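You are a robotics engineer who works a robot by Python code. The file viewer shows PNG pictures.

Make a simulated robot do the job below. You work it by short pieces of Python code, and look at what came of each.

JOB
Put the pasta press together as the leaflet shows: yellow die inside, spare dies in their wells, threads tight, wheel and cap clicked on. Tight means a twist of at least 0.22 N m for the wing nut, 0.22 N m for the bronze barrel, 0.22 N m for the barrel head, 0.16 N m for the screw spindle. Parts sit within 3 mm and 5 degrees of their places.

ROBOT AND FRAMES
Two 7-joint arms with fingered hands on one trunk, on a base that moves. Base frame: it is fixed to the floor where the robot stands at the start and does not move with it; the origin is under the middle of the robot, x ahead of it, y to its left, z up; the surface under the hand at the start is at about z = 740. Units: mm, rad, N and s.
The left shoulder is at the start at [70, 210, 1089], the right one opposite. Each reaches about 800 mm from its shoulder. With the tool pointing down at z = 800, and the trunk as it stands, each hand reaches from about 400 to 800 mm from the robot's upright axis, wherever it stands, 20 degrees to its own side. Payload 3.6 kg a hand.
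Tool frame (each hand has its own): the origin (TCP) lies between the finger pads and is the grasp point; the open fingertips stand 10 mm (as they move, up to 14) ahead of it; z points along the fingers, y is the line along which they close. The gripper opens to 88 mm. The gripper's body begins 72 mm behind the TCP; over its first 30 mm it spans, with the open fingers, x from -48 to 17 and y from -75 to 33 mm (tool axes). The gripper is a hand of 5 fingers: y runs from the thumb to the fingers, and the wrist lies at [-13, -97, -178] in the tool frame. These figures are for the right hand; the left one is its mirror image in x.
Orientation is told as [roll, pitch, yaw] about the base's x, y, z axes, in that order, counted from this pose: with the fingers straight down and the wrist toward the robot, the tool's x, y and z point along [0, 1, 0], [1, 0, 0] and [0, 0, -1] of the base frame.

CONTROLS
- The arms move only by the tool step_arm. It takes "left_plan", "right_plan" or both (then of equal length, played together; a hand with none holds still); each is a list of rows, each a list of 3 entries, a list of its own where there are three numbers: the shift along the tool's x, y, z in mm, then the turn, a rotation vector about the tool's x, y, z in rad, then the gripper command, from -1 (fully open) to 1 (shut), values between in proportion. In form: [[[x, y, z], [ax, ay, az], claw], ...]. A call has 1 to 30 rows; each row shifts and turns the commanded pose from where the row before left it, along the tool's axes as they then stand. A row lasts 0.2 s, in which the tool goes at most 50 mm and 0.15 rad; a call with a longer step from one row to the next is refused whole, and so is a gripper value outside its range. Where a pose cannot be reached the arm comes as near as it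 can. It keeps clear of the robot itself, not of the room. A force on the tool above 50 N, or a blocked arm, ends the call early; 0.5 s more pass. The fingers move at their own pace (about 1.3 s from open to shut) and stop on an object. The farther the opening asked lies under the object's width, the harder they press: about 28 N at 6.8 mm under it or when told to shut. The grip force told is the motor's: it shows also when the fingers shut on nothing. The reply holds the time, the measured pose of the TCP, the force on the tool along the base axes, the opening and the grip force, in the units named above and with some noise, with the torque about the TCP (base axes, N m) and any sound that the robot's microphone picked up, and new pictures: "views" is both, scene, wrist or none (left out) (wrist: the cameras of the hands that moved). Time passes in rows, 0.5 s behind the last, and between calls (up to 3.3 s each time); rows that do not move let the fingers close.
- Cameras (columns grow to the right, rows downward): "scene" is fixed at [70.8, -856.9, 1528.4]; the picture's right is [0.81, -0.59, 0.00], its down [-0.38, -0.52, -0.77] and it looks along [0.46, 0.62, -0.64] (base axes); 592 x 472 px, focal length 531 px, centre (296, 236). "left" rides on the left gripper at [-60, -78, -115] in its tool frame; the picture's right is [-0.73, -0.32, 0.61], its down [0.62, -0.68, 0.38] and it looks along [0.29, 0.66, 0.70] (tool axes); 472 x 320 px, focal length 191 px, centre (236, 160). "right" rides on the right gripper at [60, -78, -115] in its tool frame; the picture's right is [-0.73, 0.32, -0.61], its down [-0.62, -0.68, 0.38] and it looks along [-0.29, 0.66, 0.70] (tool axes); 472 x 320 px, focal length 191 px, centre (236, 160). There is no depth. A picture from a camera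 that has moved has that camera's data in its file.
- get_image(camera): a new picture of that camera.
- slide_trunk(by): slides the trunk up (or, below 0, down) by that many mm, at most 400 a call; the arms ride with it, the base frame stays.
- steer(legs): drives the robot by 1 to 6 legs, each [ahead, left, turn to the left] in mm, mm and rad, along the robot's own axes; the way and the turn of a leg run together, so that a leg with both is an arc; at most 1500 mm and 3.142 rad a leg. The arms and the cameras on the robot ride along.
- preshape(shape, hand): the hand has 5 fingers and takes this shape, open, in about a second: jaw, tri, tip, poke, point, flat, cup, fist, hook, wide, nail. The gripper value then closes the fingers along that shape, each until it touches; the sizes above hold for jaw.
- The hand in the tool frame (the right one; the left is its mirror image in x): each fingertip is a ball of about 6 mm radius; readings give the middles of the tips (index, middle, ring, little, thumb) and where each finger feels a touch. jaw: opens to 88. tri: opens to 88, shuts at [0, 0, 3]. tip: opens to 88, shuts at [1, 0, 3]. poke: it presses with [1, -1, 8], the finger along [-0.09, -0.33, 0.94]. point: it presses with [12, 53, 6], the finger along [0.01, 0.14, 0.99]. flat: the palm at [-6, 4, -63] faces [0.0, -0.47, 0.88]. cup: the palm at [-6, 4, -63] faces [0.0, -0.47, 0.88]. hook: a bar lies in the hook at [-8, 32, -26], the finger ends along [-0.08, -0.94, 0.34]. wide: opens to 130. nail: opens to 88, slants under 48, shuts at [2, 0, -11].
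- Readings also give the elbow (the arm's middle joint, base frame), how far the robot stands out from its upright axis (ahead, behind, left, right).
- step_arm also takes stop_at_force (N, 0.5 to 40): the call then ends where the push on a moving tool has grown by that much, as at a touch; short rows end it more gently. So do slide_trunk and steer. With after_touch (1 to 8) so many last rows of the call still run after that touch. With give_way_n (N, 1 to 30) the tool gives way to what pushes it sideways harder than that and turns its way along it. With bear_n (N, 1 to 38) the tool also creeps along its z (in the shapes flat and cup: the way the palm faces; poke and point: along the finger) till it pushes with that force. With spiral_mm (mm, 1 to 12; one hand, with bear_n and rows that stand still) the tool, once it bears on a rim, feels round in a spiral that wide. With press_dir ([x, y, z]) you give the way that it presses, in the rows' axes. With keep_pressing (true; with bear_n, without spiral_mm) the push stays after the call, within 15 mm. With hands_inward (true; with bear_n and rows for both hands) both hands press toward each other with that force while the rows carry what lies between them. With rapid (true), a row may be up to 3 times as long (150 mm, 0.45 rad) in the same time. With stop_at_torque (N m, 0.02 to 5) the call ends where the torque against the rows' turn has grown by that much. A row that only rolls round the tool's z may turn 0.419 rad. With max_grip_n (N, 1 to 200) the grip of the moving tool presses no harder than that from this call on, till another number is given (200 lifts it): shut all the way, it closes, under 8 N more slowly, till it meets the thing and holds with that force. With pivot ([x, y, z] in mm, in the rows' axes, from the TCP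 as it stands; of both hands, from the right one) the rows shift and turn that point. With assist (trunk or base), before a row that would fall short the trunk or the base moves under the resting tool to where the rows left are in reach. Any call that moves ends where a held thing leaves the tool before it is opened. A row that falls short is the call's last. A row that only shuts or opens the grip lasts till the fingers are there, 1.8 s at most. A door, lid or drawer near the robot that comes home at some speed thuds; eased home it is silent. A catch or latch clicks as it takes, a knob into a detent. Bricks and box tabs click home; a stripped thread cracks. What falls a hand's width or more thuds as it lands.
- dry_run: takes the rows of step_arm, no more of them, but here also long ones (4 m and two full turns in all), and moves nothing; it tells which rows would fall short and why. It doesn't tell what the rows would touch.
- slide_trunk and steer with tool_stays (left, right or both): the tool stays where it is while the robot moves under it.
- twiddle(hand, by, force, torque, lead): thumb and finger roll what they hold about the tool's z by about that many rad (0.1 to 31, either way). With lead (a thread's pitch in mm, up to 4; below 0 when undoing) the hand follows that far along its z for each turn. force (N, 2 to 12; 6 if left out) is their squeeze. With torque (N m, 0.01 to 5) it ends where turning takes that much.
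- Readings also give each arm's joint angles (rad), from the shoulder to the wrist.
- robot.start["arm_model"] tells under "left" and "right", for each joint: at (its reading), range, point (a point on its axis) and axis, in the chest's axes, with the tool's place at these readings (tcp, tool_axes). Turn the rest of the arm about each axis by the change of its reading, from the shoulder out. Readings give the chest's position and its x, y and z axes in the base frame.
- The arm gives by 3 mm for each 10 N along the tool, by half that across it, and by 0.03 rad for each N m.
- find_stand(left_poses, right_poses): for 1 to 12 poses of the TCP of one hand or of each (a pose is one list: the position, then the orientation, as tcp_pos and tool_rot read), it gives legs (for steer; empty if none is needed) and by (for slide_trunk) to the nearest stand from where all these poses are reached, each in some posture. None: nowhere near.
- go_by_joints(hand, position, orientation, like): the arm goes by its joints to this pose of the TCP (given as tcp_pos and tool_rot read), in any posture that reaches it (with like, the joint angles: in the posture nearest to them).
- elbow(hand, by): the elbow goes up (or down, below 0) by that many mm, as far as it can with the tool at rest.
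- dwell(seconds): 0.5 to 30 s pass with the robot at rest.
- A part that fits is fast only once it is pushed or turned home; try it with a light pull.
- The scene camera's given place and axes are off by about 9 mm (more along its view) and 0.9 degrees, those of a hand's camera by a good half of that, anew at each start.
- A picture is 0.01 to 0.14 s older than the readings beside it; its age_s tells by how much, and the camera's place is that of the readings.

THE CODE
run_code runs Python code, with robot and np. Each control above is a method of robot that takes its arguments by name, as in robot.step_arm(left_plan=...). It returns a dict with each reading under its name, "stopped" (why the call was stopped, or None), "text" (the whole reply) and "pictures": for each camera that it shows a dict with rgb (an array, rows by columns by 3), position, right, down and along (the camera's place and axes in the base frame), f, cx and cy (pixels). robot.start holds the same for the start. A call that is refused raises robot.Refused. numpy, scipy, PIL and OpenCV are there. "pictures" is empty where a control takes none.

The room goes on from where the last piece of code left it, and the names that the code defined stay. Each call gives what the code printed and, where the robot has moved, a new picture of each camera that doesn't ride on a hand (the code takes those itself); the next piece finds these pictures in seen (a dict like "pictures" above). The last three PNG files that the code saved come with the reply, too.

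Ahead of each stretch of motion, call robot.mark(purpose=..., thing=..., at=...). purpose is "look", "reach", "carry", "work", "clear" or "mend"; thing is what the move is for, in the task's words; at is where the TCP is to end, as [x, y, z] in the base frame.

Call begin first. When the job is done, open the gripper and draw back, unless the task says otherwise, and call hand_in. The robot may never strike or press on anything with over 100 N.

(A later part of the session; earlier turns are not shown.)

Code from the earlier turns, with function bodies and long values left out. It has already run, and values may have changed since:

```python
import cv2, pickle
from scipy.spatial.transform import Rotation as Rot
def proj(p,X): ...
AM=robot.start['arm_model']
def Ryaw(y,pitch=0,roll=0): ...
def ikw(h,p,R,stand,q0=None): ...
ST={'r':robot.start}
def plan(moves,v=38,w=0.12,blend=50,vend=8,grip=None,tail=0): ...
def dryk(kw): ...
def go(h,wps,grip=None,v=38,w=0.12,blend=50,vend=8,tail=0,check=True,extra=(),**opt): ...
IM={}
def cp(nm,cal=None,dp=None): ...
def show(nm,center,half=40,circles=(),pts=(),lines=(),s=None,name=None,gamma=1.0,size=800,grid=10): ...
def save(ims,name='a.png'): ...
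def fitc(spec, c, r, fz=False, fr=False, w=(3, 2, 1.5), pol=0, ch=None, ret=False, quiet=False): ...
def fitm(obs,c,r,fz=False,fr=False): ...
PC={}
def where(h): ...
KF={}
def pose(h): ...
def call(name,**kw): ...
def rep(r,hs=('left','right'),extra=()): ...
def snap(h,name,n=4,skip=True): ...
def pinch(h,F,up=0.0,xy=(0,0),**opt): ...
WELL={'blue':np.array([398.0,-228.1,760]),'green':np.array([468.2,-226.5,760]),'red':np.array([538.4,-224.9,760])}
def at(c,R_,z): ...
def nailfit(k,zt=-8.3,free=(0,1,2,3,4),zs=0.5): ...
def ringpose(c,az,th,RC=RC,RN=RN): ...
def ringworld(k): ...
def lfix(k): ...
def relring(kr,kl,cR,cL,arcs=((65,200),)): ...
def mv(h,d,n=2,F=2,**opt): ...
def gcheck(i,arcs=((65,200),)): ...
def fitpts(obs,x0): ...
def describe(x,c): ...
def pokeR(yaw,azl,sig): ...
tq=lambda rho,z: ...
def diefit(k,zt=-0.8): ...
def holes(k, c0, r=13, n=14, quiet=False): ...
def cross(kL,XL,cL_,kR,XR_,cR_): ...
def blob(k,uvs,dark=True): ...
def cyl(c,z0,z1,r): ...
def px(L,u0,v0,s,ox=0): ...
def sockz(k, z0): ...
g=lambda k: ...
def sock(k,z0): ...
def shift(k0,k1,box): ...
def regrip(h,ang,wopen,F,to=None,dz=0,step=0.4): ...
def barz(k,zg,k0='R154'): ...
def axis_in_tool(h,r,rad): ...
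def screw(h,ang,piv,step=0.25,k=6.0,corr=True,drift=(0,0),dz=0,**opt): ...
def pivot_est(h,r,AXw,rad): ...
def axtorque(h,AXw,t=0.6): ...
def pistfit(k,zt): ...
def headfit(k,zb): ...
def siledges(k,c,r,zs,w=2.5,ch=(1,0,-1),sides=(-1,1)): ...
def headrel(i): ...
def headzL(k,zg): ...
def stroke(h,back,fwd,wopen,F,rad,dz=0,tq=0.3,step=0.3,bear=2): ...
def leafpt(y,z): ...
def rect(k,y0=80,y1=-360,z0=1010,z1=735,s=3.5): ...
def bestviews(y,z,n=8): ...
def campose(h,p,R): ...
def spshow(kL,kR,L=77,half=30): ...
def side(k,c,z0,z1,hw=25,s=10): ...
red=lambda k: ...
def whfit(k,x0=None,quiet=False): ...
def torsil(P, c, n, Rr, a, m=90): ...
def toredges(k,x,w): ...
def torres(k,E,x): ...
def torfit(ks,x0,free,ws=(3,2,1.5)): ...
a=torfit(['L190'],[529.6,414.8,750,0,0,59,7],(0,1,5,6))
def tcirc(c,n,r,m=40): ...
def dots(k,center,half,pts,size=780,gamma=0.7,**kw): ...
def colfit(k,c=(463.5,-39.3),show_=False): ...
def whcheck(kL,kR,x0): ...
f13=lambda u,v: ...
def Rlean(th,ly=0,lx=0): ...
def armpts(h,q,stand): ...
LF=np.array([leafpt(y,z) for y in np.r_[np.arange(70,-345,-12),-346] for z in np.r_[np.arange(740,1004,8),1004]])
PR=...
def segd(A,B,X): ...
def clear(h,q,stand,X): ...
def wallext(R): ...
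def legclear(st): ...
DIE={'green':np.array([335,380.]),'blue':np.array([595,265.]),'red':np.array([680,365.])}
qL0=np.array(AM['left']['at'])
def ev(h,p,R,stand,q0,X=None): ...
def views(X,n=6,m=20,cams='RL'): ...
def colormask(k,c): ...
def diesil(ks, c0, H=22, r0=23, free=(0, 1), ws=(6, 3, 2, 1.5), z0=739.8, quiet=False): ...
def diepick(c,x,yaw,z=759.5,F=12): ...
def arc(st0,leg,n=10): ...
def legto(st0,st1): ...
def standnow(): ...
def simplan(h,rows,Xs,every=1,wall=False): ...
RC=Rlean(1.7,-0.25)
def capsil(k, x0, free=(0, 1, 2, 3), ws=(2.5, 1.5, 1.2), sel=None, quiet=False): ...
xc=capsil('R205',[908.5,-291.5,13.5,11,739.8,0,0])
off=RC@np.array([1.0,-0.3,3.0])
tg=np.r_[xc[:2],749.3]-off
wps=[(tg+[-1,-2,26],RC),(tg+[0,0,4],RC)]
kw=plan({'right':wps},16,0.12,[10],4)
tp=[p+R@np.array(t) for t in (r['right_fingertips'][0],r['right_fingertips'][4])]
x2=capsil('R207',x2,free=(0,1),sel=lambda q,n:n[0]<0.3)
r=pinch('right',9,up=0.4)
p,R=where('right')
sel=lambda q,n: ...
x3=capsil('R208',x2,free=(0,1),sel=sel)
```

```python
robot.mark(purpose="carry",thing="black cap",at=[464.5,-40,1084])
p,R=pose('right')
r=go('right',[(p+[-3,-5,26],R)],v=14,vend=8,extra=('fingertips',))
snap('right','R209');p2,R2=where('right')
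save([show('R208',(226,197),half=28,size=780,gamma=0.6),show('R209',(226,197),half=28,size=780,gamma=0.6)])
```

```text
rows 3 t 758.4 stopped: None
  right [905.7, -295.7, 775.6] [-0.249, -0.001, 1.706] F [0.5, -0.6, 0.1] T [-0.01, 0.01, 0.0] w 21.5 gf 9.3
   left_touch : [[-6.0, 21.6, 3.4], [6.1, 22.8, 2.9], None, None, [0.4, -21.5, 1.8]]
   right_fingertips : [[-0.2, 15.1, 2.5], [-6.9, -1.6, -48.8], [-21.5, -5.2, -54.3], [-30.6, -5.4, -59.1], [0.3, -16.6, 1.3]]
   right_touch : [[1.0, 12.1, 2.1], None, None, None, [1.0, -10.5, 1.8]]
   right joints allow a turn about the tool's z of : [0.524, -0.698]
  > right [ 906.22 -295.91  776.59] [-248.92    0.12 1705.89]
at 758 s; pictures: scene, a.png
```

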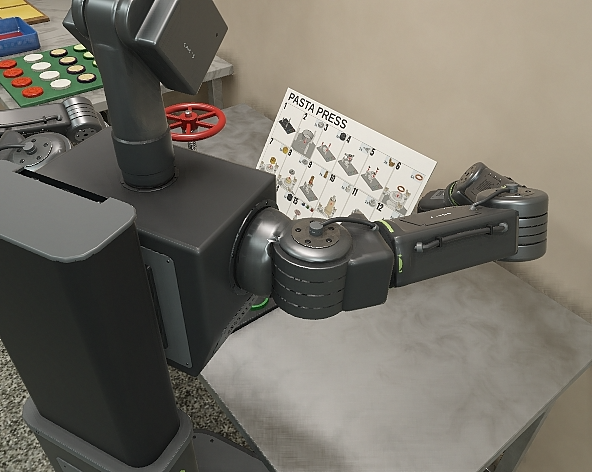

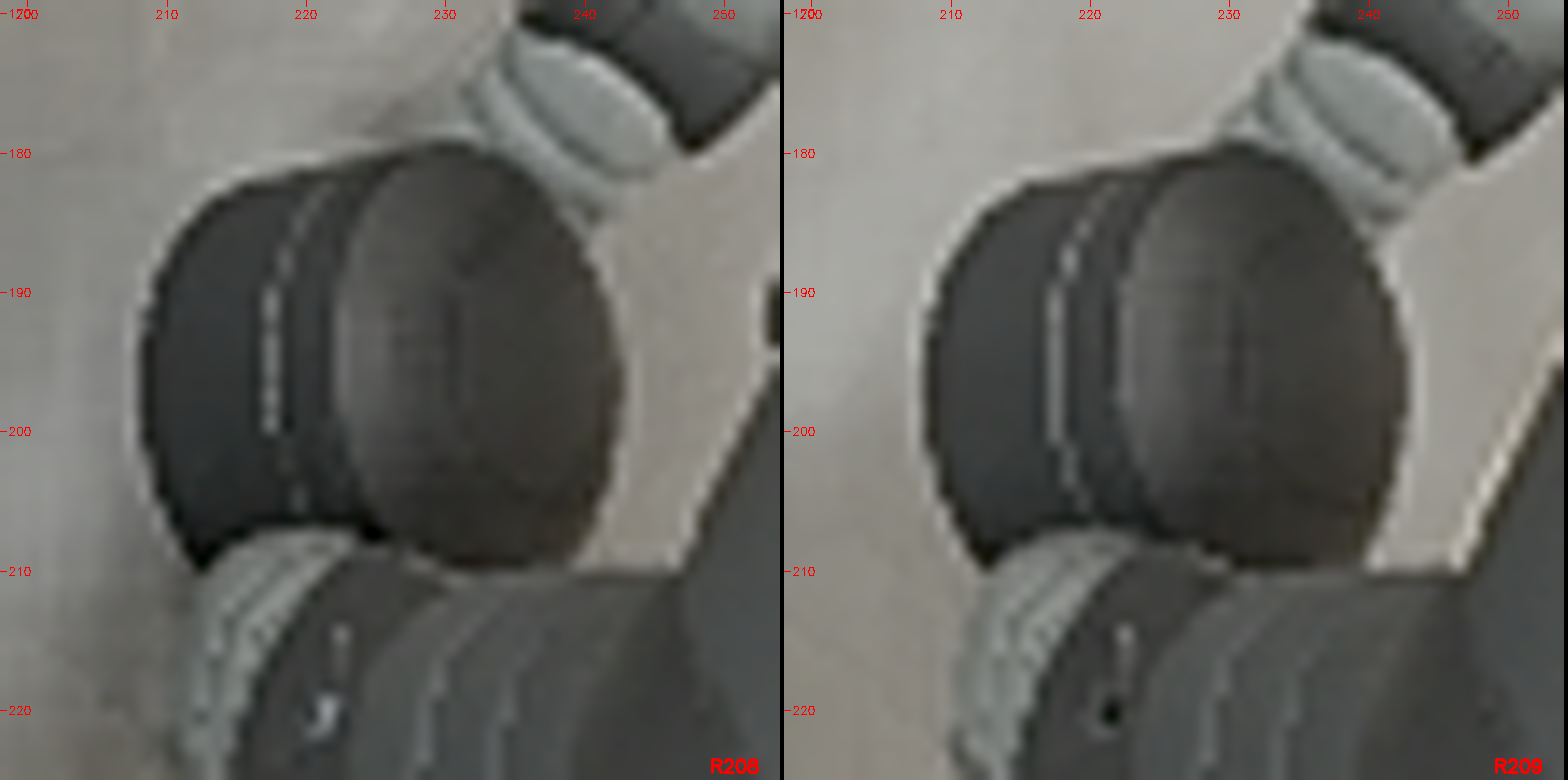

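```python
qL=np.array(ST['r']['left_joint angles']);qR=np.array(ST['r']['right_joint angles'])
for st in[(-20,-300,0.1),(-40,-260,0),(-40,-230,0.1),(-40,-200,0.2),(-60,-200,0.1),(0,-280,0.2),(0,-240,0.3),(-60,-150,0.15),(-20,-260,0.15)]:
    stand=(*st,1088);o=[]
    for c,w_ in WELL.items():
        o.append((c,[ev('left',[*w_[:2],775],Ryaw(y),stand,qL0)[0] for y in(-0.2,0.3,0.7,1.0)]))
    d=[]
    for c in('green','blue'):
        d.append((c,[(lambda m,q:None if m is None else round(float(q[3]),2))(*ev('left',[*DIE[c],760],Ryaw(y),stand,qL0)) for y in(0.3,0.7,1.0)]))
    cpp=[(lambda q,e1,e2:None if e1>1 or e2>.01 else np.round(q[[3,5]],2).tolist())(*ikw('right',[464,-40,1085],Rlean(y,-0.25),stand,np.array(AM['right']['at']))) for y in(0.6,1.2)]
    print(st,o,d,cpp)
```

```text
(-20, -300, 0.1) [('blue', [47, 42, 58, 61]), ('green', [38, 15, 34, 51]), ('red', [15, -3, 12, 33])] [('green', [1.28, 1.42, 1.47]), ('blue', [0.49, 0.64, 0.54])] [[0.99, -1.25], [1.14, -1.05]]
(-40, -260, 0) [('blue', [41, 39, 58, 61]), ('green', [36, 10, 32, 49]), ('red', [9, -9, 9, 31])] [('green', [1.45, 1.58, 1.62]), ('blue', [0.79, 0.85, 0.78])] [[1.0, -1.23], [1.1, -1.04]]
(-40, -230, 0.1) [('blue', [47, 50, 58, 61]), ('green', [38, 21, 42, 57]), ('red', [13, 7, 24, 48])] [('green', [1.56, 1.66, 1.68]), ('blue', [0.78, 0.82, 0.72])] [[1.29, -1.15], [1.36, -1.11]]
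(-40, -200, 0.2) [('blue', [47, 54, 58, None]), ('green', [38, 35, 51, None]), ('red', [20, 31, 52, None])] [('green', [1.63, 1.72, 1.73]), ('blue', [0.73, 0.74, 0.59])] [[1.52, -1.15], [1.58, -1.11]]
(-60, -200, 0.1) [('blue', [47, 54, 58, 61]), ('green', [38, 34, 53, 59]), ('red', [20, 27, 48, None])] [('green', [1.62, 1.71, 1.72]), ('blue', [0.73, 0.75, 0.6])] [[1.34, -1.15], [1.38, -1.11]]
(0, -280, 0.2) [('blue', [46, 44, 58, 61]), ('green', [38, 14, 35, 51]), ('red', [12, -5, 12, 32])] [('green', [1.39, 1.52, 1.56]), ('blue', [0.68, 0.77, 0.69])] [[1.31, -1.17], [1.43, -1.11]]
(0, -240, 0.3) [('blue', [47, 51, 58, None]), ('green', [38, 23, 38, None]), ('red', [15, 11, 24, None])] [('green', [1.52, 1.63, 1.65]), ('blue', [0.72, 0.76, 0.64])] [[1.59, -1.16], [1.68, -1.11]]
(-60, -150, 0.15) [('blue', [47, 54, None, None]), ('green', [38, 47, None, None]), ('red', [25, 57, None, None])] [('green', [1.77, 1.84, 1.83]), ('blue', [0.84, 0.81, 0.65])] [[1.57, -1.14], [1.59, -1.11]]
(-20, -260, 0.15) [('blue', [47, 47, 58, 61]), ('green', [38, 17, 38, 53]), ('red', [13, 0, 17, 37])] [('green', [1.46, 1.58, 1.61]), ('blue', [0.71, 0.78, 0.69])] [[1.28, -1.15], [1.38, -1.11]]
at 758 s; pictures: none, as the robot has not moved
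```

```python
wps=[([893,-330,812],RC),([866,-458,880],RC),([712,-458,990],Rlean(1.5,-0.25)),([665,-345,1070],Rlean(1.35,-0.25))]
kw=plan({'right':wps},36,0.12,[20,50,70],8);print(dryk(kw)[0]);simplan('right',kw['right_plan'],[LF],wall=True)
```

```text
True
[ 903. -304.  785.] 0.0 [[369, 213, 51, 61, 81, 69, 123]] elbow [ 674. -584. 1053.] [ 1.17 -0.72] 934
[ 898. -317.  799.] 0.0 [[369, 232, 55, 60, 74, 67, 111]] elbow [ 667. -604. 1052.] [ 1.24 -0.76] 928
[ 891. -338.  816.] 0.0 [[369, 257, 64, 61, 69, 73, 95]] elbow [ 658. -627. 1055.] [ 1.33 -0.81] 922
[ 885. -368.  832.] 0.0 [[369, 286, 85, 70, 71, 92, 83]] elbow [ 645. -653. 1059.] [ 1.4  -0.86] 915
[ 879. -397.  848.] 0.0 [[369, 309, 111, 87, 73, 117, 80]] elbow [ 631. -676. 1063.] [ 1.46 -0.91] 909
[ 872. -427.  864.] 0.0 [[369, 329, 139, 109, 82, 144, 85]] elbow [ 616. -697. 1068.] [ 1.51 -0.96] 902
[ 856. -449.  884.] 0.0 [[369, 347, 161, 126, 87, 165, 87]] elbow [ 597. -719. 1076.] [ 1.6  -0.99] 886
[ 830. -458.  905.] 0.0 [[369, 361, 173, 133, 85, 176, 81]] elbow [ 577. -738. 1085.] [ 1.74 -1.  ] 862
[ 802. -458.  925.] 0.0 [[369, 369, 181, 138, 83, 184, 76]] elbow [ 558. -752. 1091.] [ 1.88 -1.  ] 835
[ 774. -458.  945.] 0.0 [[369, 374, 195, 149, 90, 199, 76]] elbow [ 540. -764. 1096.] [ 2.01 -1.02] 808
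[ 747. -456.  966.] 0.0 [[369, 377, 211, 164, 104, 216, 80]] elbow [ 525. -772. 1100.] [ 2.13 -1.04] 781
[ 722. -446.  988.] 0.0 [[369, 377, 226, 178, 117, 230, 85]] elbow [ 520. -775. 1103.] [ 2.23 -1.08] 757
[ 703. -428. 1009.] 0.1 [[369, 376, 237, 188, 129, 240, 90]] elbow [ 530. -770. 1104.] [ 2.31 -1.14] 739
[ 690. -404. 1028.] 0.0 [[369, 373, 244, 195, 138, 246, 95]] elbow [ 551. -757. 1110.] [ 2.34 -1.2 ] 726
[ 681. -383. 1043.] 0.0 [[369, 372, 250, 202, 148, 252, 102]] elbow [ 564. -744. 1133.] [ 2.35 -1.18] 718
[ 674. -366. 1055.] 0.0 [[369, 370, 257, 210, 158, 259, 110]] elbow [ 574. -732. 1153.] [ 2.35 -1.17] 711
[ 668. -353. 1064.] 0.0 [[369, 369, 263, 217, 166, 265, 118]] elbow [ 580. -723. 1168.] [ 2.35 -1.17] 706
[ 665. -345. 1070.] 0.0 [[369, 369, 268, 222, 173, 269, 124]] elbow [ 584. -716. 1177.] [ 2.34 -1.16] 703
at 758 s; pictures: scene
```

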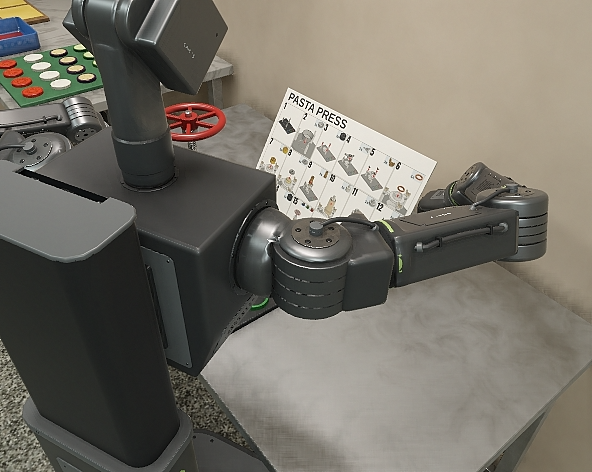

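```python
wps=[([893,-330,812],RC),([866,-460,880],RC),([790,-464,950],Rlean(1.55,-0.25))]
r=go('right',wps,v=36,blend=[20,50],vend=8,extra=('elbow',))
snap('right','R210');snap('left','L210')
qL=np.array(ST['r']['left_joint angles']);qR=np.array(ST['r']['right_joint angles']);zc=ST['r']['chest position'][2]
st0=ST['r']['robot x, y, heading'];Wst=(-45,-222,0.14);leg=legto(st0,Wst);print(st0,leg)
for s in arc(st0,leg):print(np.round(s,2),min(clear('left',qL,(*s,zc),PR)),min(clear('right',qR,(*s,zc),PR)),min(clear('right',qR,(*s,zc),LF)),round(legclear(np.array(s))),armpts('left',qL,(*s,zc))[1].round(),armpts('right',qR,(*s,zc))[1].round())
save([show('R210',(226,197),half=28,size=780,gamma=0.6),show('L210',(250,195),half=50,size=780,gamma=0.8)])
```

```text
rows 12 t 761.4 stopped: None
  right [788.2, -462.9, 950.2] [-0.253, -0.003, 1.543] F [0.6, 0.2, -0.3] T [0.0, 0.02, 0.02] w 19.7 gf 8.9
   left_touch : [[-6.1, 22.5, 4.0], [6.2, 24.0, 3.1], None, None, [-0.1, -22.3, 1.4]]
   right_touch : [[0.9, 12.0, 3.0], None, None, None, [0.8, -11.5, 1.9]]
   right_elbow : [544.4, -764.3, 1097.9]
   right joints allow a turn about the tool's z of : [1.571, -1.047]
[225.8, -345.4, 0.452] [-223.9327143702213, 197.82426368330545, -0.312]
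[ 197.14 -336.94    0.42] 106 291 96 73 [388. 205. 853.] [ 751. -476.  951.]
[ 168.77 -327.58    0.39] 114 298 112 93 [376. 208. 853.] [ 718. -484.  951.]
[ 140.69 -317.35    0.36] 123 306 131 111 [365. 211. 853.] [ 685. -491.  951.]
[ 112.95 -306.25    0.33] 132 316 151 129 [354. 215. 853.] [ 652. -496.  951.]
[  85.57 -294.28    0.3 ] 143 326 173 145 [342. 219. 853.] [ 618. -501.  951.]
[  58.58 -281.47    0.26] 154 338 196 160 [331. 224. 853.] [ 584. -505.  951.]
[  32.   -267.82    0.23] 165 350 220 178 [320. 229. 853.] [ 550. -507.  951.]
[   5.86 -253.35    0.2 ] 177 363 245 198 [309. 234. 853.] [ 517. -509.  951.]
[ -19.82 -238.07    0.17] 188 358 269 221 [299. 240. 853.] [ 483. -510.  951.]
[ -45.01 -222.      0.14] 199 354 294 246 [288. 246. 853.] [ 449. -509.  951.]
at 761 s; pictures: scene, a.png
```

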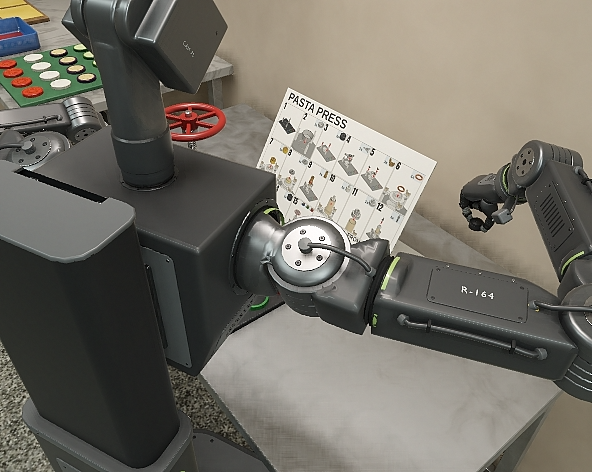

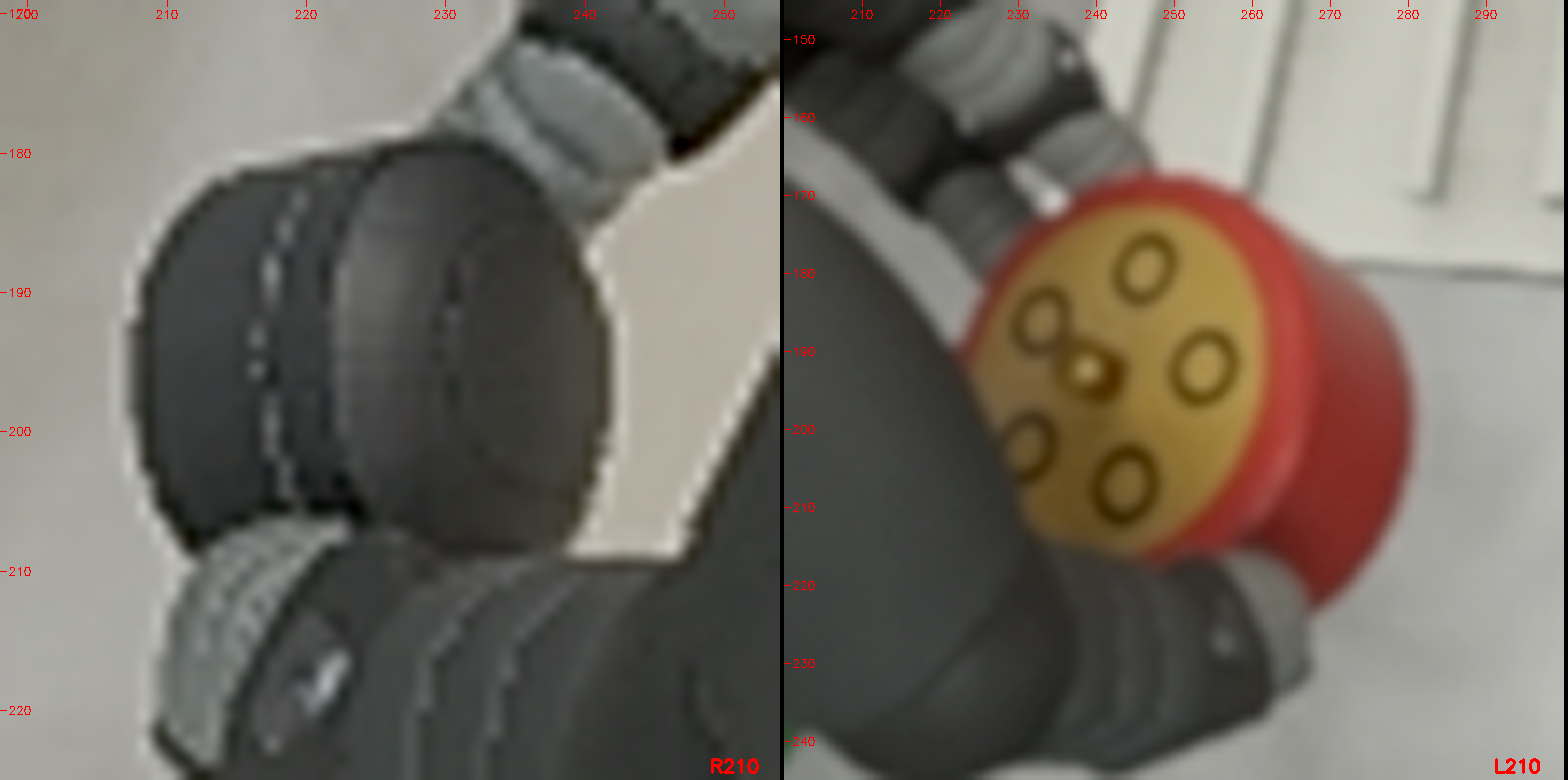

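```python
r=call('steer',legs=[leg]);KF.clear();PC.clear()
print(r['stopped'],r['robot x, y, heading'],r['chest position']);rep(r,extra=('elbow',))
snap('right','R211');snap('left','L211');snap('scene','S211')
save([cv2.resize(IM[k]['rgb'].astype(np.uint8),None,fx=1.65,fy=1.65,interpolation=cv2.INTER_CUBIC) for k in('R211','L211')])
for th in(0.6,0.9,1.2,1.5):
    c=campose('right',[464,-40,1090],Rlean(th,-0.25));print(th,c['position'].round())
for pl,yl in[([400,150,1130],-0.3),([420,170,1130],-0.6),([450,160,1130],-0.8),([380,150,1100],0.0)]:
    c=campose('left',pl,Ryaw(yl));print(pl,yl,c['position'].round(),proj(c,np.array([464,-40,1082.])),ev('left',pl,Ryaw(yl),standnow(),np.array(r['left_joint angles'])))
```

```text
None [-44.5, -215.5, 0.145] [-44.4, -216.1, 1095.8]
t 763.9 stopped: None
  left [291.1, 252.2, 850.8] [0.001, -0.001, 0.442] F [0.8, 0.0, -1.0] T [-0.03, 0.02, -0.02] w 38.2 gf 11.7
  right [453.2, -501.9, 949.6] [-0.255, -0.003, 1.232] F [-0.3, 0.0, 0.3] T [-0.04, 0.0, -0.01] w 19.7 gf 8.3
   left_touch : [[-5.9, 21.3, 2.8], [5.5, 22.8, 3.1], None, None, [-0.4, -22.0, 1.6]]
   left_elbow : [-83.7, 299.9, 1067.4]
   right_touch : [[0.6, 12.0, 3.2], None, None, None, [2.0, -10.7, 1.3]]
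   right_elbow : [127.5, -712.8, 1097.8]
0.6 [ 351.  -13. 1187.]
0.9 [ 348.  -47. 1187.]
1.2 [ 355.  -81. 1187.]
1.5 [ 372. -112. 1187.]
[400, 150, 1130] -0.3 [ 308.  116. 1245.] [335.48  38.86] (120, array([ 2.5 ,  1.15, -2.06,  1.75,  1.91, -1.24,  0.14]))
[420, 170, 1130] -0.6 [ 322.  165. 1245.] [305.84  40.03] (132, array([ 2.43,  1.08, -2.09,  1.51,  2.16, -1.25, -0.36]))
[450, 160, 1130] -0.8 [ 353.  174. 1245.] [294.15  52.4 ] (120, array([ 2.35,  0.93, -2.11,  1.31,  2.35, -1.29, -0.66]))
[380, 150, 1100] 0.0 [ 302.   90. 1215.] [381.44  -6.2 ] (114, array([ 2.55,  1.22, -2.11,  1.97,  1.66, -1.27,  0.58]))
at 764 s; pictures: scene, a.png
```

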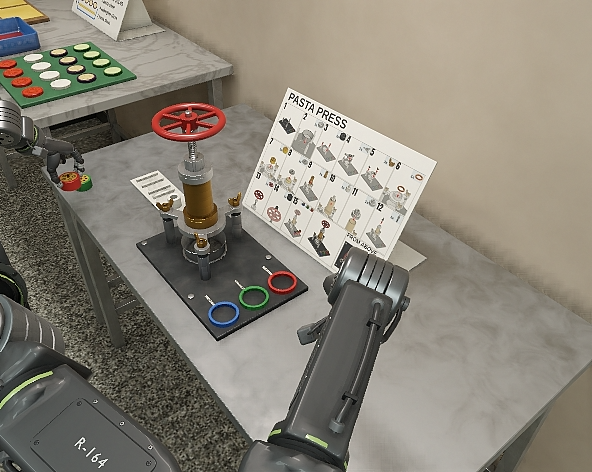

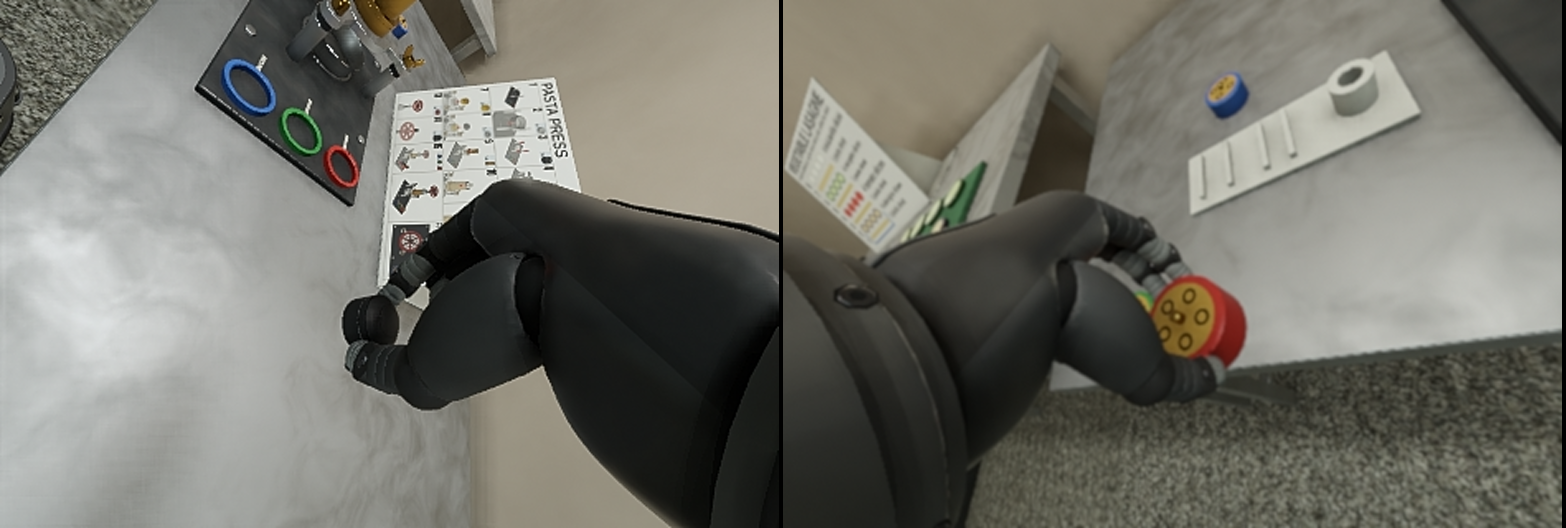

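```python
p8,R8=IM['R208']['tcp'];capb=R8.T@(np.r_[x3[:2],739.8]-p8);capn=R8.T@np.array([0,0,1.]);print(capb,capn)
R1=Rlean(1.0,-0.25);tg=np.array([464.0,-39.7,1089.5])-R1@capb;print(tg)
wps=[([455,-230,1112],Rlean(1.1,-0.25)),(tg+[0,-4,14],R1),(tg,R1)]
kw=plan({'right':wps},38,0.12,[70,10],5);print(dryk(kw)[0]);simplan('right',kw['right_plan'],[PR],every=2)
r=go('right',wps,blend=[70,10],vend=5,extra=('fingertips','elbow'))
snap('right','R212');snap('scene','S212',n=8);p,R=where('right')
cw=torfit(['R212'],[464,-39.7,1062.5,0,0,a[5],a[6]],(0,1,2))
cb=p+R@capb;cn=R@capn
pts=tcirc(cb,cn,11.85)+tcirc(cb+12.5*cn,cn,11.85)+tcirc(cw[:3]+[0,0,10],np.array([0,0,1.]),15.7)+tcirc(cw[:3]+[0,0,19],np.array([0,0,1.]),6)
print('cap bottom',cb)
save([dots('R212',cb,36,pts,gamma=0.6),show('S212',[464,-40,1085],half=25,size=780,gamma=0.7)])
```

```text
[ 3.77  0.82 11.15] [-0.25 -0.   -0.97]
[ 464.31  -40.88 1101.23]
True
[ 453. -492.  956.] 0.0 [[388, 430, 425, 395, 354, 419, 339]] elbow [ 134. -711. 1102.] [ 1.99 -1.01] 
[ 454. -451.  980.] 0.0 [[388, 430, 389, 356, 312, 378, 308]] elbow [ 157. -704. 1111.] [ 2.05 -1.03] 
[ 454. -390. 1016.] 0.0 [[388, 430, 339, 302, 254, 320, 247]] elbow [ 198. -683. 1132.] [ 2.08 -1.07] 
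[ 454. -329. 1053.] 0.0 [[388, 430, 297, 255, 202, 268, 186]] elbow [ 237. -649. 1170.] [ 2.06 -1.08] 
[ 455. -266. 1089.] 0.0 [[388, 429, 265, 219, 161, 226, 128]] elbow [ 265. -602. 1216.] [ 1.97 -1.07] 
[ 457. -198. 1110.] 0.0 [[388, 414, 233, 184, 126, 187, 72]] elbow [ 286. -542. 1251.] [ 1.84 -1.06] 
[ 460. -127. 1114.] 0.0 [[388, 380, 200, 152, 92, 151, 29]] elbow [ 300. -474. 1269.] [ 1.68 -1.05] 
[ 463.  -72. 1115.] 0.0 [[388, 343, 174, 125, 69, 136, -1]] elbow [ 304. -418. 1274.] [ 1.52 -1.05] 
[ 464.  -43. 1108.] 0.0 [[388, 318, 158, 109, 59, 126, -11]] elbow [ 305. -388. 1271.] [ 1.43 -1.05] 
[ 464.  -41. 1101.] 0.0 [[388, 315, 151, 102, 52, 119, -18]] elbow [ 307. -387. 1268.] [ 1.44 -1.04] 
rows 18 t 768.3 stopped: None
  right [464.1, -40.5, 1102.1] [-0.252, 0.0, 1.002] F [-0.8, 0.7, -0.4] T [0.03, 0.01, -0.02] w 19.4 gf 9.1
   left_touch : [[-6.4, 22.0, 2.4], [6.3, 23.3, 3.7], None, None, [0.7, -22.1, 1.7]]
   right_fingertips : [[0.6, 15.9, 2.6], [-6.9, -1.6, -48.8], [-21.2, -3.9, -55.4], [-30.6, -5.4, -59.1], [1.3, -15.1, 2.7]]
   right_touch : [[2.0, 12.2, 3.0], None, None, None, [1.7, -10.7, 1.2]]
   right_elbow : [308.9, -388.7, 1266.0]
   right joints allow a turn about the tool's z of : [1.222, -1.047]
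  > right [ 464.6   -40.51 1101.81] [-251.46    0.11 1001.95]
['R212'] [ 463.12  -41.27 1063.32] tilt [0. 0.] R,a [59.59  6.45] [120] 0.16
cap bottom [ 464.3   -39.35 1090.08]
at 768 s; pictures: scene, a.png
```

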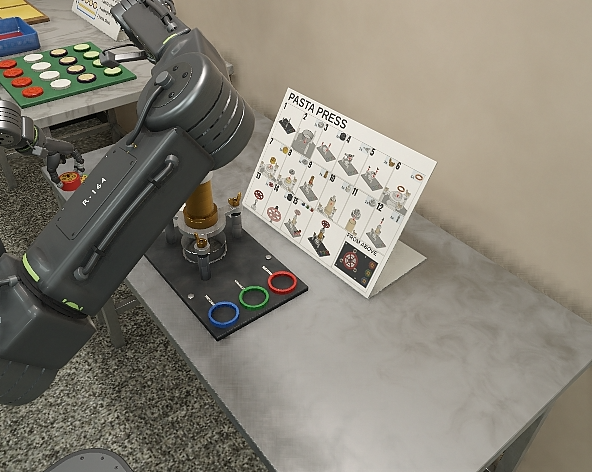

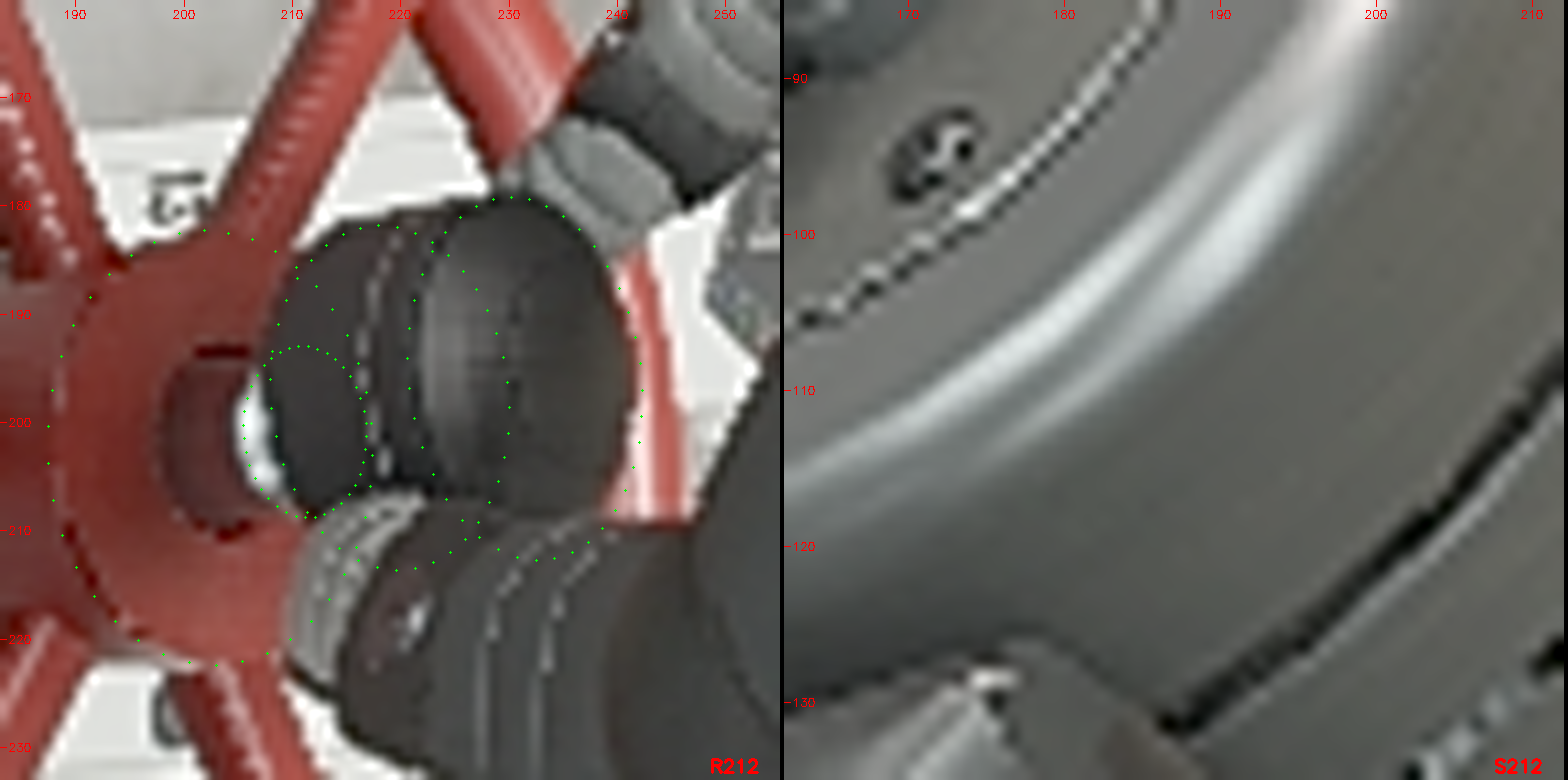

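```python
cw2=torfit(['R212'],cw,(0,1,2,3,4));nw=Rot.from_rotvec([cw2[3],cw2[4],0]).apply([0,0,1]);print('shaft top by wheel',cw2[:3]+19*nw)
hub={'R212':[(188.3,200),(189.2,191.5),(193,185.6),(198,183.2),(189.6,211),(193.5,218.7),(199,221.7),(204,222)]}
fitm(hub,[463.1,-41.3,1073.3],15.7,fz=True)
xh=fitc({'R212':((90,270),)},[463.1,-41.3,1073.3],6.4,fz=True,w=(1.5,1))
def capfit(k,kref='R208'):
    # shift of the cap's outline against the picture taken on the table
    P=cp(k);p,R=IM[k]['tcp'];out=[]
    cb=p+R@capb;cn=R@capn;rv=np.cross([0,0,1],cn)
    g=P['rgb'].astype(float);IM[k+'c']=dict(IM[k]);IM[k+'c']['rgb']=np.repeat(g[...,:1],3,2)
    x=capsil(k+'c',[cb[0],cb[1],12.42,11.83,cb[2],rv[0],rv[1]],free=(0,1),ws=(1.5,1.2),sel=lambda q,n:(n[0]<0.1 and q[1]<204) or (n[0]>0.8 and 186<q[1]<206));return x
xk=capfit('R212')
save([dots('R212',cb,22,tcirc(np.r_[xk[:2],xk[4]],cn,11.83)+tcirc(np.r_[xk[:2],xk[4]]+12.42*cn,cn,11.83),gamma=0.6),dots('R212',cw2[:3],110,[q[0] for q in torsil(cp('R212'),cw2[:3],nw,cw2[5],cw2[6])])])
```

```text
['R212'] [ 463.17  -41.24 1063.47] tilt [-0.11  0.3 ] R,a [59.59  6.45] [120] 0.19
shaft top by wheel [ 463.27  -41.21 1082.47]
circle [ 463.21  -41.16 1073.3    15.71] [ 0.8 -0.3 -0.5  0.3  0.4 -0.5 -0.1  0.2]
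circle [ 464.14  -41.05 1073.3     7.22] n 30 med 0.16
R212c [ 463.51  -38.83   12.42   11.83 1090.08   -0.     -0.  ] 49 0.18
at 768 s; pictures: a.png
```

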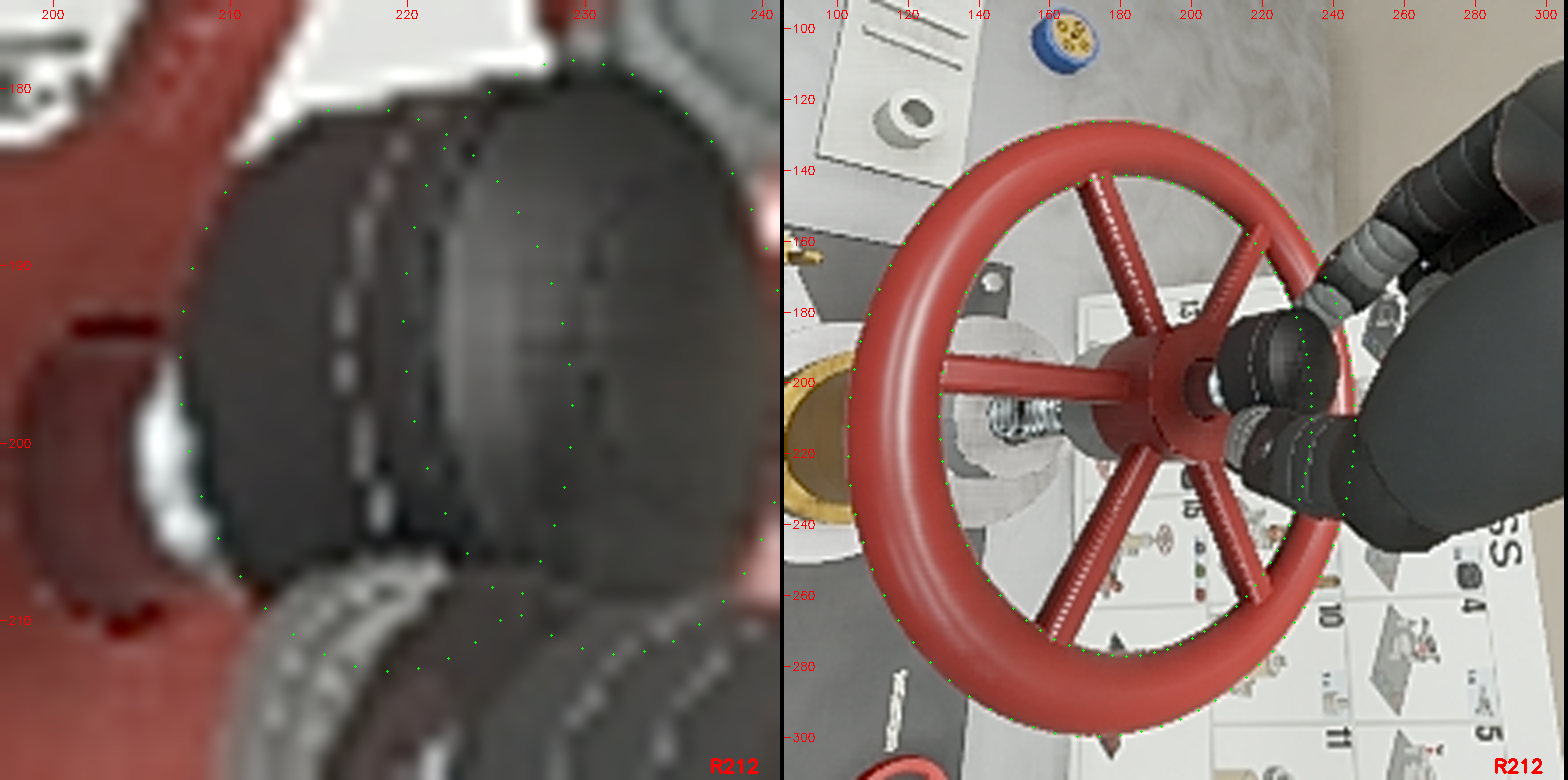

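```python
r=mv('right',[[-0.4,-1.5,-2.5],[-0.2,-0.75,-2.5]],F=3)
snap('right','R213');p,R=where('right')
cw3=torfit(['R213'],cw2,(0,1,2,3,4));xk=capfit('R213');cb=np.r_[xk[:2],xk[4]];cn=R@capn
print('offset',cw3[:3]+[0,0,19]-cb)
save([dots('R213',cb,26,tcirc(cb,cn,11.83)+tcirc(cb+12.42*cn,cn,11.83)+tcirc(cw3[:3]+[0,0,10],np.array([0,0,1.]),15.7),gamma=0.6)])
```

```text
rows 2 t 769.1 stopped: None
  right [463.6, -42.8, 1098.2] [-0.252, 0.0, 1.002] F [0.2, -0.6, -1.3] T [0.0, 0.04, -0.02] w 19.3 gf 8.4
   left_touch : [[-6.0, 22.2, 3.2], [5.6, 22.8, 3.3], None, None, [-0.7, -21.8, 2.4]]
   right_touch : [[1.5, 11.8, 2.3], None, None, None, [1.4, -10.5, 2.1]]
   right joints allow a turn about the tool's z of : [1.222, -1.047]
  > right [ 464.04  -43.09 1097.21] [-251.45   -0.02 1001.94]
['R213'] [ 463.05  -40.21 1063.2 ] tilt [-0.17  0.22] R,a [59.59  6.45] [123] 0.21
R213c [ 462.95  -41.18   12.42   11.83 1085.47   -0.     -0.  ] 38 0.19
offset [ 0.1   0.97 -3.27]
at 769 s; pictures: scene, a.png
```

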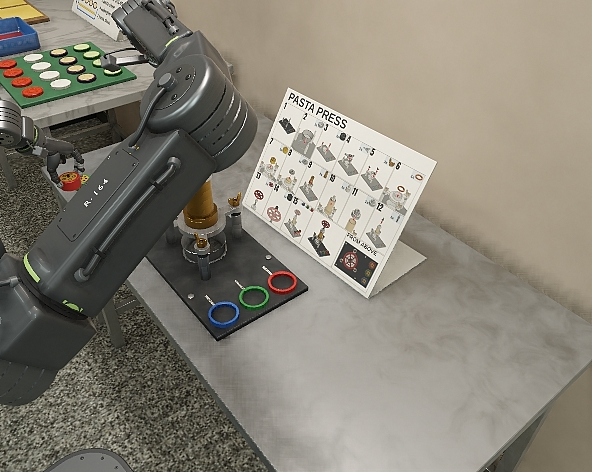

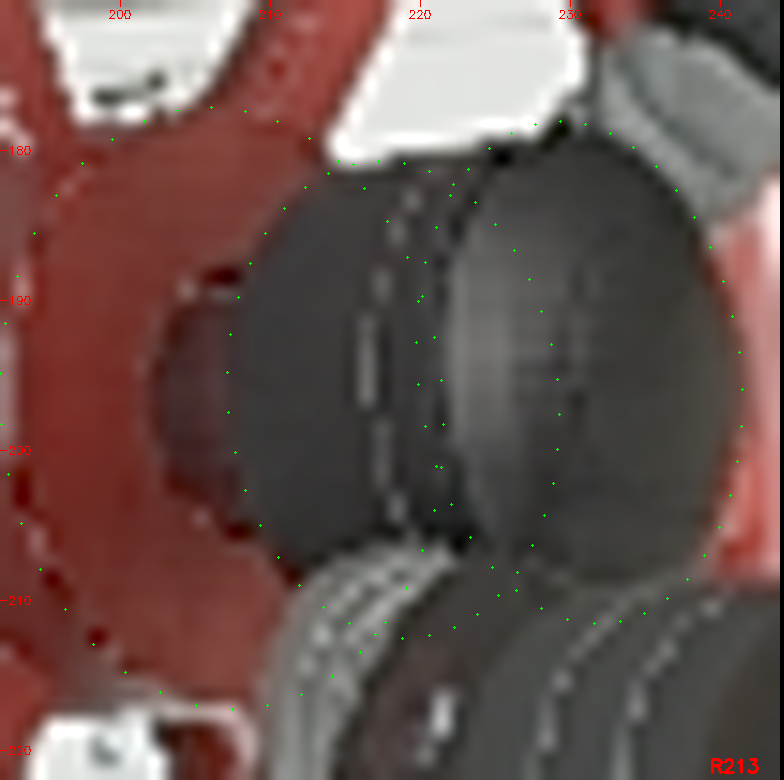

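```python
r=mv('right',[[0,0.7,-1.2]]+[[0,0,-1.4]]*9,F=3.5)
snap('right','R214');p,R=where('right')
cw4=torfit(['R214'],cw3,(0,1,2,3,4));xk=capfit('R214');cb=np.r_[xk[:2],xk[4]];cn=R@capn
print('offset to hub top',cw4[:3]+[0,0,10]-cb)
save([dots('R214',cb,26,tcirc(cb,cn,11.83)+tcirc(cb+12.42*cn,cn,11.83)+tcirc(cw4[:3]+[0,0,10],np.array([0,0,1.]),15.7),gamma=0.6)])
```

```text
rows 10 t 771.0 stopped: stopped in row 7 (right hand): the force on the tool changed by as much as was asked; the commanded pose now lies on the row's line, as far along as the tool got
  right [464.3, -43.3, 1092.6] [-0.252, 0.0, 1.002] F [0.2, 0.2, 1.8] T [0.02, -0.01, 0.05] w 19.6 gf 9.2
   left_touch : [[-5.7, 22.2, 2.4], [5.5, 23.4, 3.2], None, None, [0.4, -22.5, 1.7]]
   right_touch : [[2.4, 11.8, 3.0], None, None, None, [2.0, -11.6, 1.9]]
   right joints allow a turn about the tool's z of : [1.222, -1.047]
  > right [ 464.76  -43.06 1092.76] [-250.84   -1.12 1002.86]
['R214'] [ 463.94  -40.42 1063.8 ] tilt [-0.27  0.27] R,a [59.59  6.45] [124] 0.21
R214c [ 463.8   -41.32   12.42   11.83 1081.02   -0.     -0.  ] 41 0.31
offset to hub top [ 0.14  0.9  -7.22]
at 771 s; pictures: scene, a.png
```

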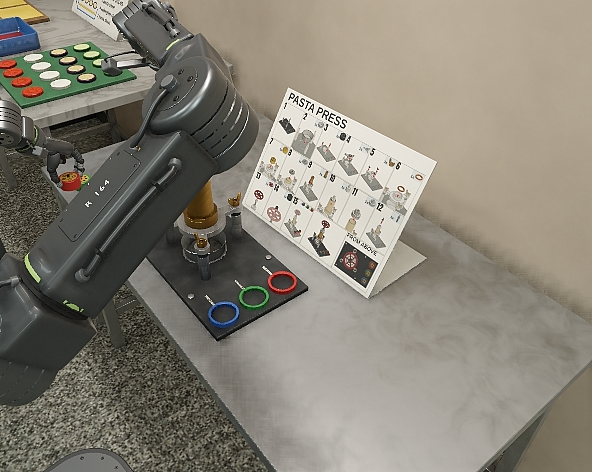

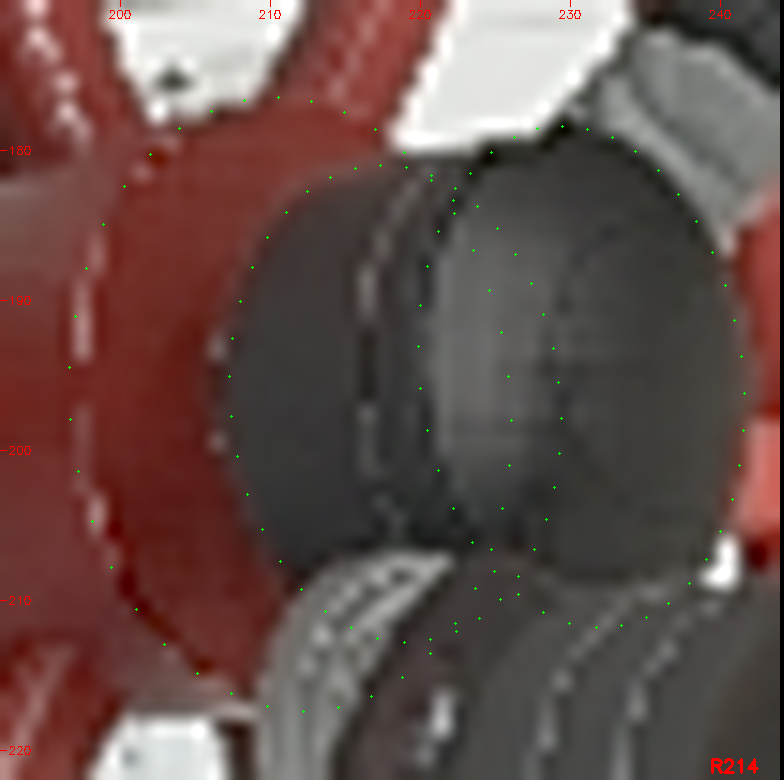

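```python
ims=[show(k,(225,196),half=22,size=520,gamma=0.55,grid=5) for k in('R208','R213','R214')]
save(ims)
def prof(k,v0=193,v1=199):
    g=IM[k]['rgb'].astype(float)[v0:v1,200:248].mean(0);return g
for k in('R208','R212','R213','R214'):
    g=prof(k);print(k,'R',g[3:46,0].round().astype(int).tolist())
for k in('R208','R213','R214'):
    g=IM[k]['rgb'].astype(float)[174:186,:,1];print(k,[g[:,u].round().astype(int).tolist() for u in(220,226)])
```

```text
R208 R [95, 88, 85, 86, 90, 12, 15, 17, 17, 17, 17, 17, 17, 14, 57, 14, 18, 18, 17, 50, 45, 45, 42, 32, 29, 25, 25, 19, 24, 22, 21, 22, 21, 21, 22, 24, 26, 28, 28, 50, 100, 91, 92]
R212 R [36, 34, 62, 103, 25, 20, 23, 23, 23, 22, 23, 22, 20, 41, 20, 21, 20, 24, 21, 62, 55, 54, 55, 39, 33, 28, 25, 24, 27, 24, 24, 24, 24, 26, 28, 31, 34, 40, 69, 206, 155, 136, 227]
R213 R [29, 28, 32, 35, 26, 23, 21, 22, 22, 22, 22, 22, 20, 46, 19, 21, 20, 24, 25, 62, 56, 55, 56, 40, 34, 28, 25, 24, 25, 23, 23, 24, 24, 26, 28, 31, 35, 44, 73, 128, 169, 173, 252]
R214 R [52, 48, 42, 37, 25, 23, 22, 22, 21, 22, 22, 22, 22, 21, 21, 19, 24, 27, 56, 51, 53, 55, 45, 45, 37, 27, 24, 27, 27, 27, 24, 25, 24, 26, 26, 29, 31, 35, 51, 81, 95, 114, 124]
R208 [[107, 100, 100, 98, 96, 99, 119, 27, 27, 42, 31, 22], [93, 90, 63, 63, 62, 54, 14, 32, 33, 34, 33, 36]]
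R213 [[213, 214, 214, 214, 219, 242, 42, 36, 22, 22, 22, 23], [213, 213, 213, 220, 223, 37, 14, 22, 27, 26, 31, 35]]
R214 [[224, 242, 228, 218, 219, 248, 47, 45, 23, 24, 24, 27], [214, 213, 213, 223, 225, 39, 15, 24, 26, 27, 33, 37]]
at 771 s; pictures: a.png
```

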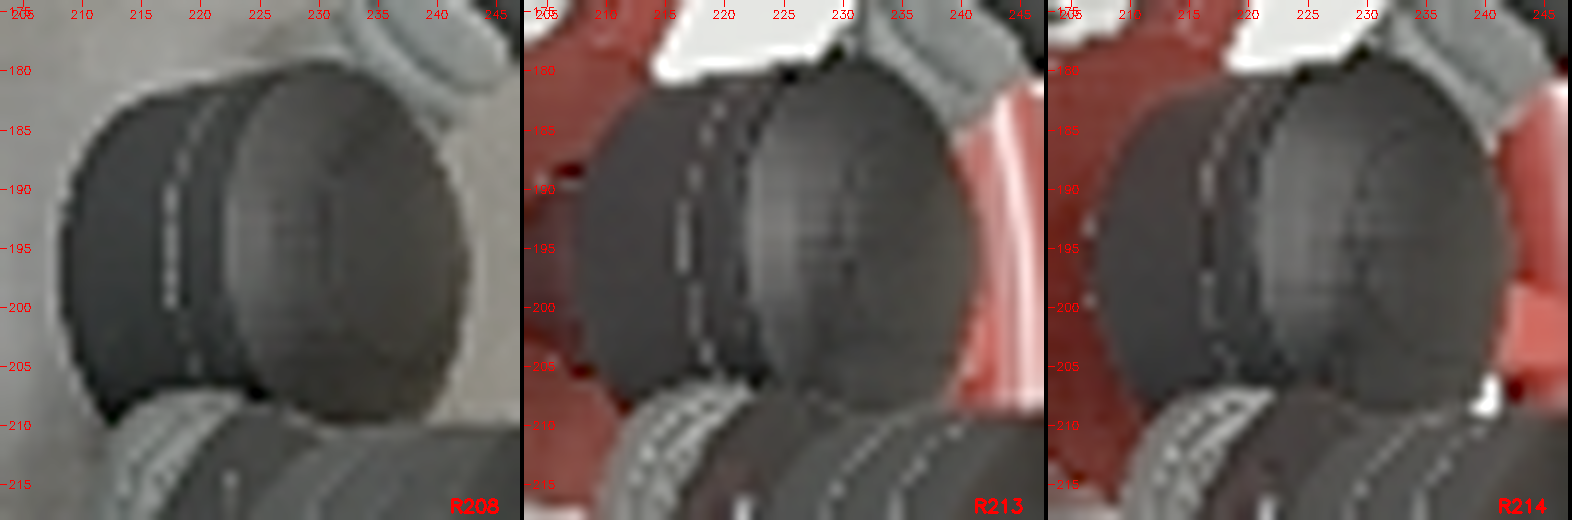

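```python
robot.mark(purpose="work",thing="black cap",at=[464.5,-42.5,1085])
r=mv('right',[[0.6,0.8,0]]+[[0,0,-1.2]]*7,F=4.5)
snap('right','R215');p,R=where('right')
cw5=torfit(['R215'],cw4,(0,1,2,3,4));xk=capfit('R215');cb=np.r_[xk[:2],xk[4]];cn=R@capn
print('offset to hub top',cw5[:3]+[0,0,10]-cb)
save([show(k,(222,196),half=30,size=780,gamma=0.55,grid=5) for k in('R214','R215')])
```

```text
rows 8 t 772.7 stopped: stopped in row 6 (right hand): the force on the tool changed by as much as was asked; the commanded pose now lies on the row's line, as far along as the tool got
  right [464.4, -42.2, 1091.6] [-0.252, 0.0, 1.002] F [0.4, -0.8, 2.4] T [0.02, 0.05, 0.02] w 19.5 gf 8.5
   left_touch : [[-5.8, 21.7, 3.4], [6.3, 23.6, 3.1], None, None, [-0.3, -22.4, 1.4]]
   right_touch : [[1.9, 10.9, 3.6], None, None, None, [2.1, -12.0, 2.4]]
   right joints allow a turn about the tool's z of : [1.222, -1.047]
  > right [ 464.11  -42.24 1091.82] [-251.27   -0.18 1002.6 ]
['R215'] [ 462.66  -40.22 1063.36] tilt [-0.27  0.28] R,a [59.59  6.45] [121] 0.21
R215c [ 463.66  -40.54   12.42   11.83 1080.09   -0.     -0.  ] 36 0.24
offset to hub top [-1.    0.32 -6.73]
at 773 s; pictures: scene, a.png
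```

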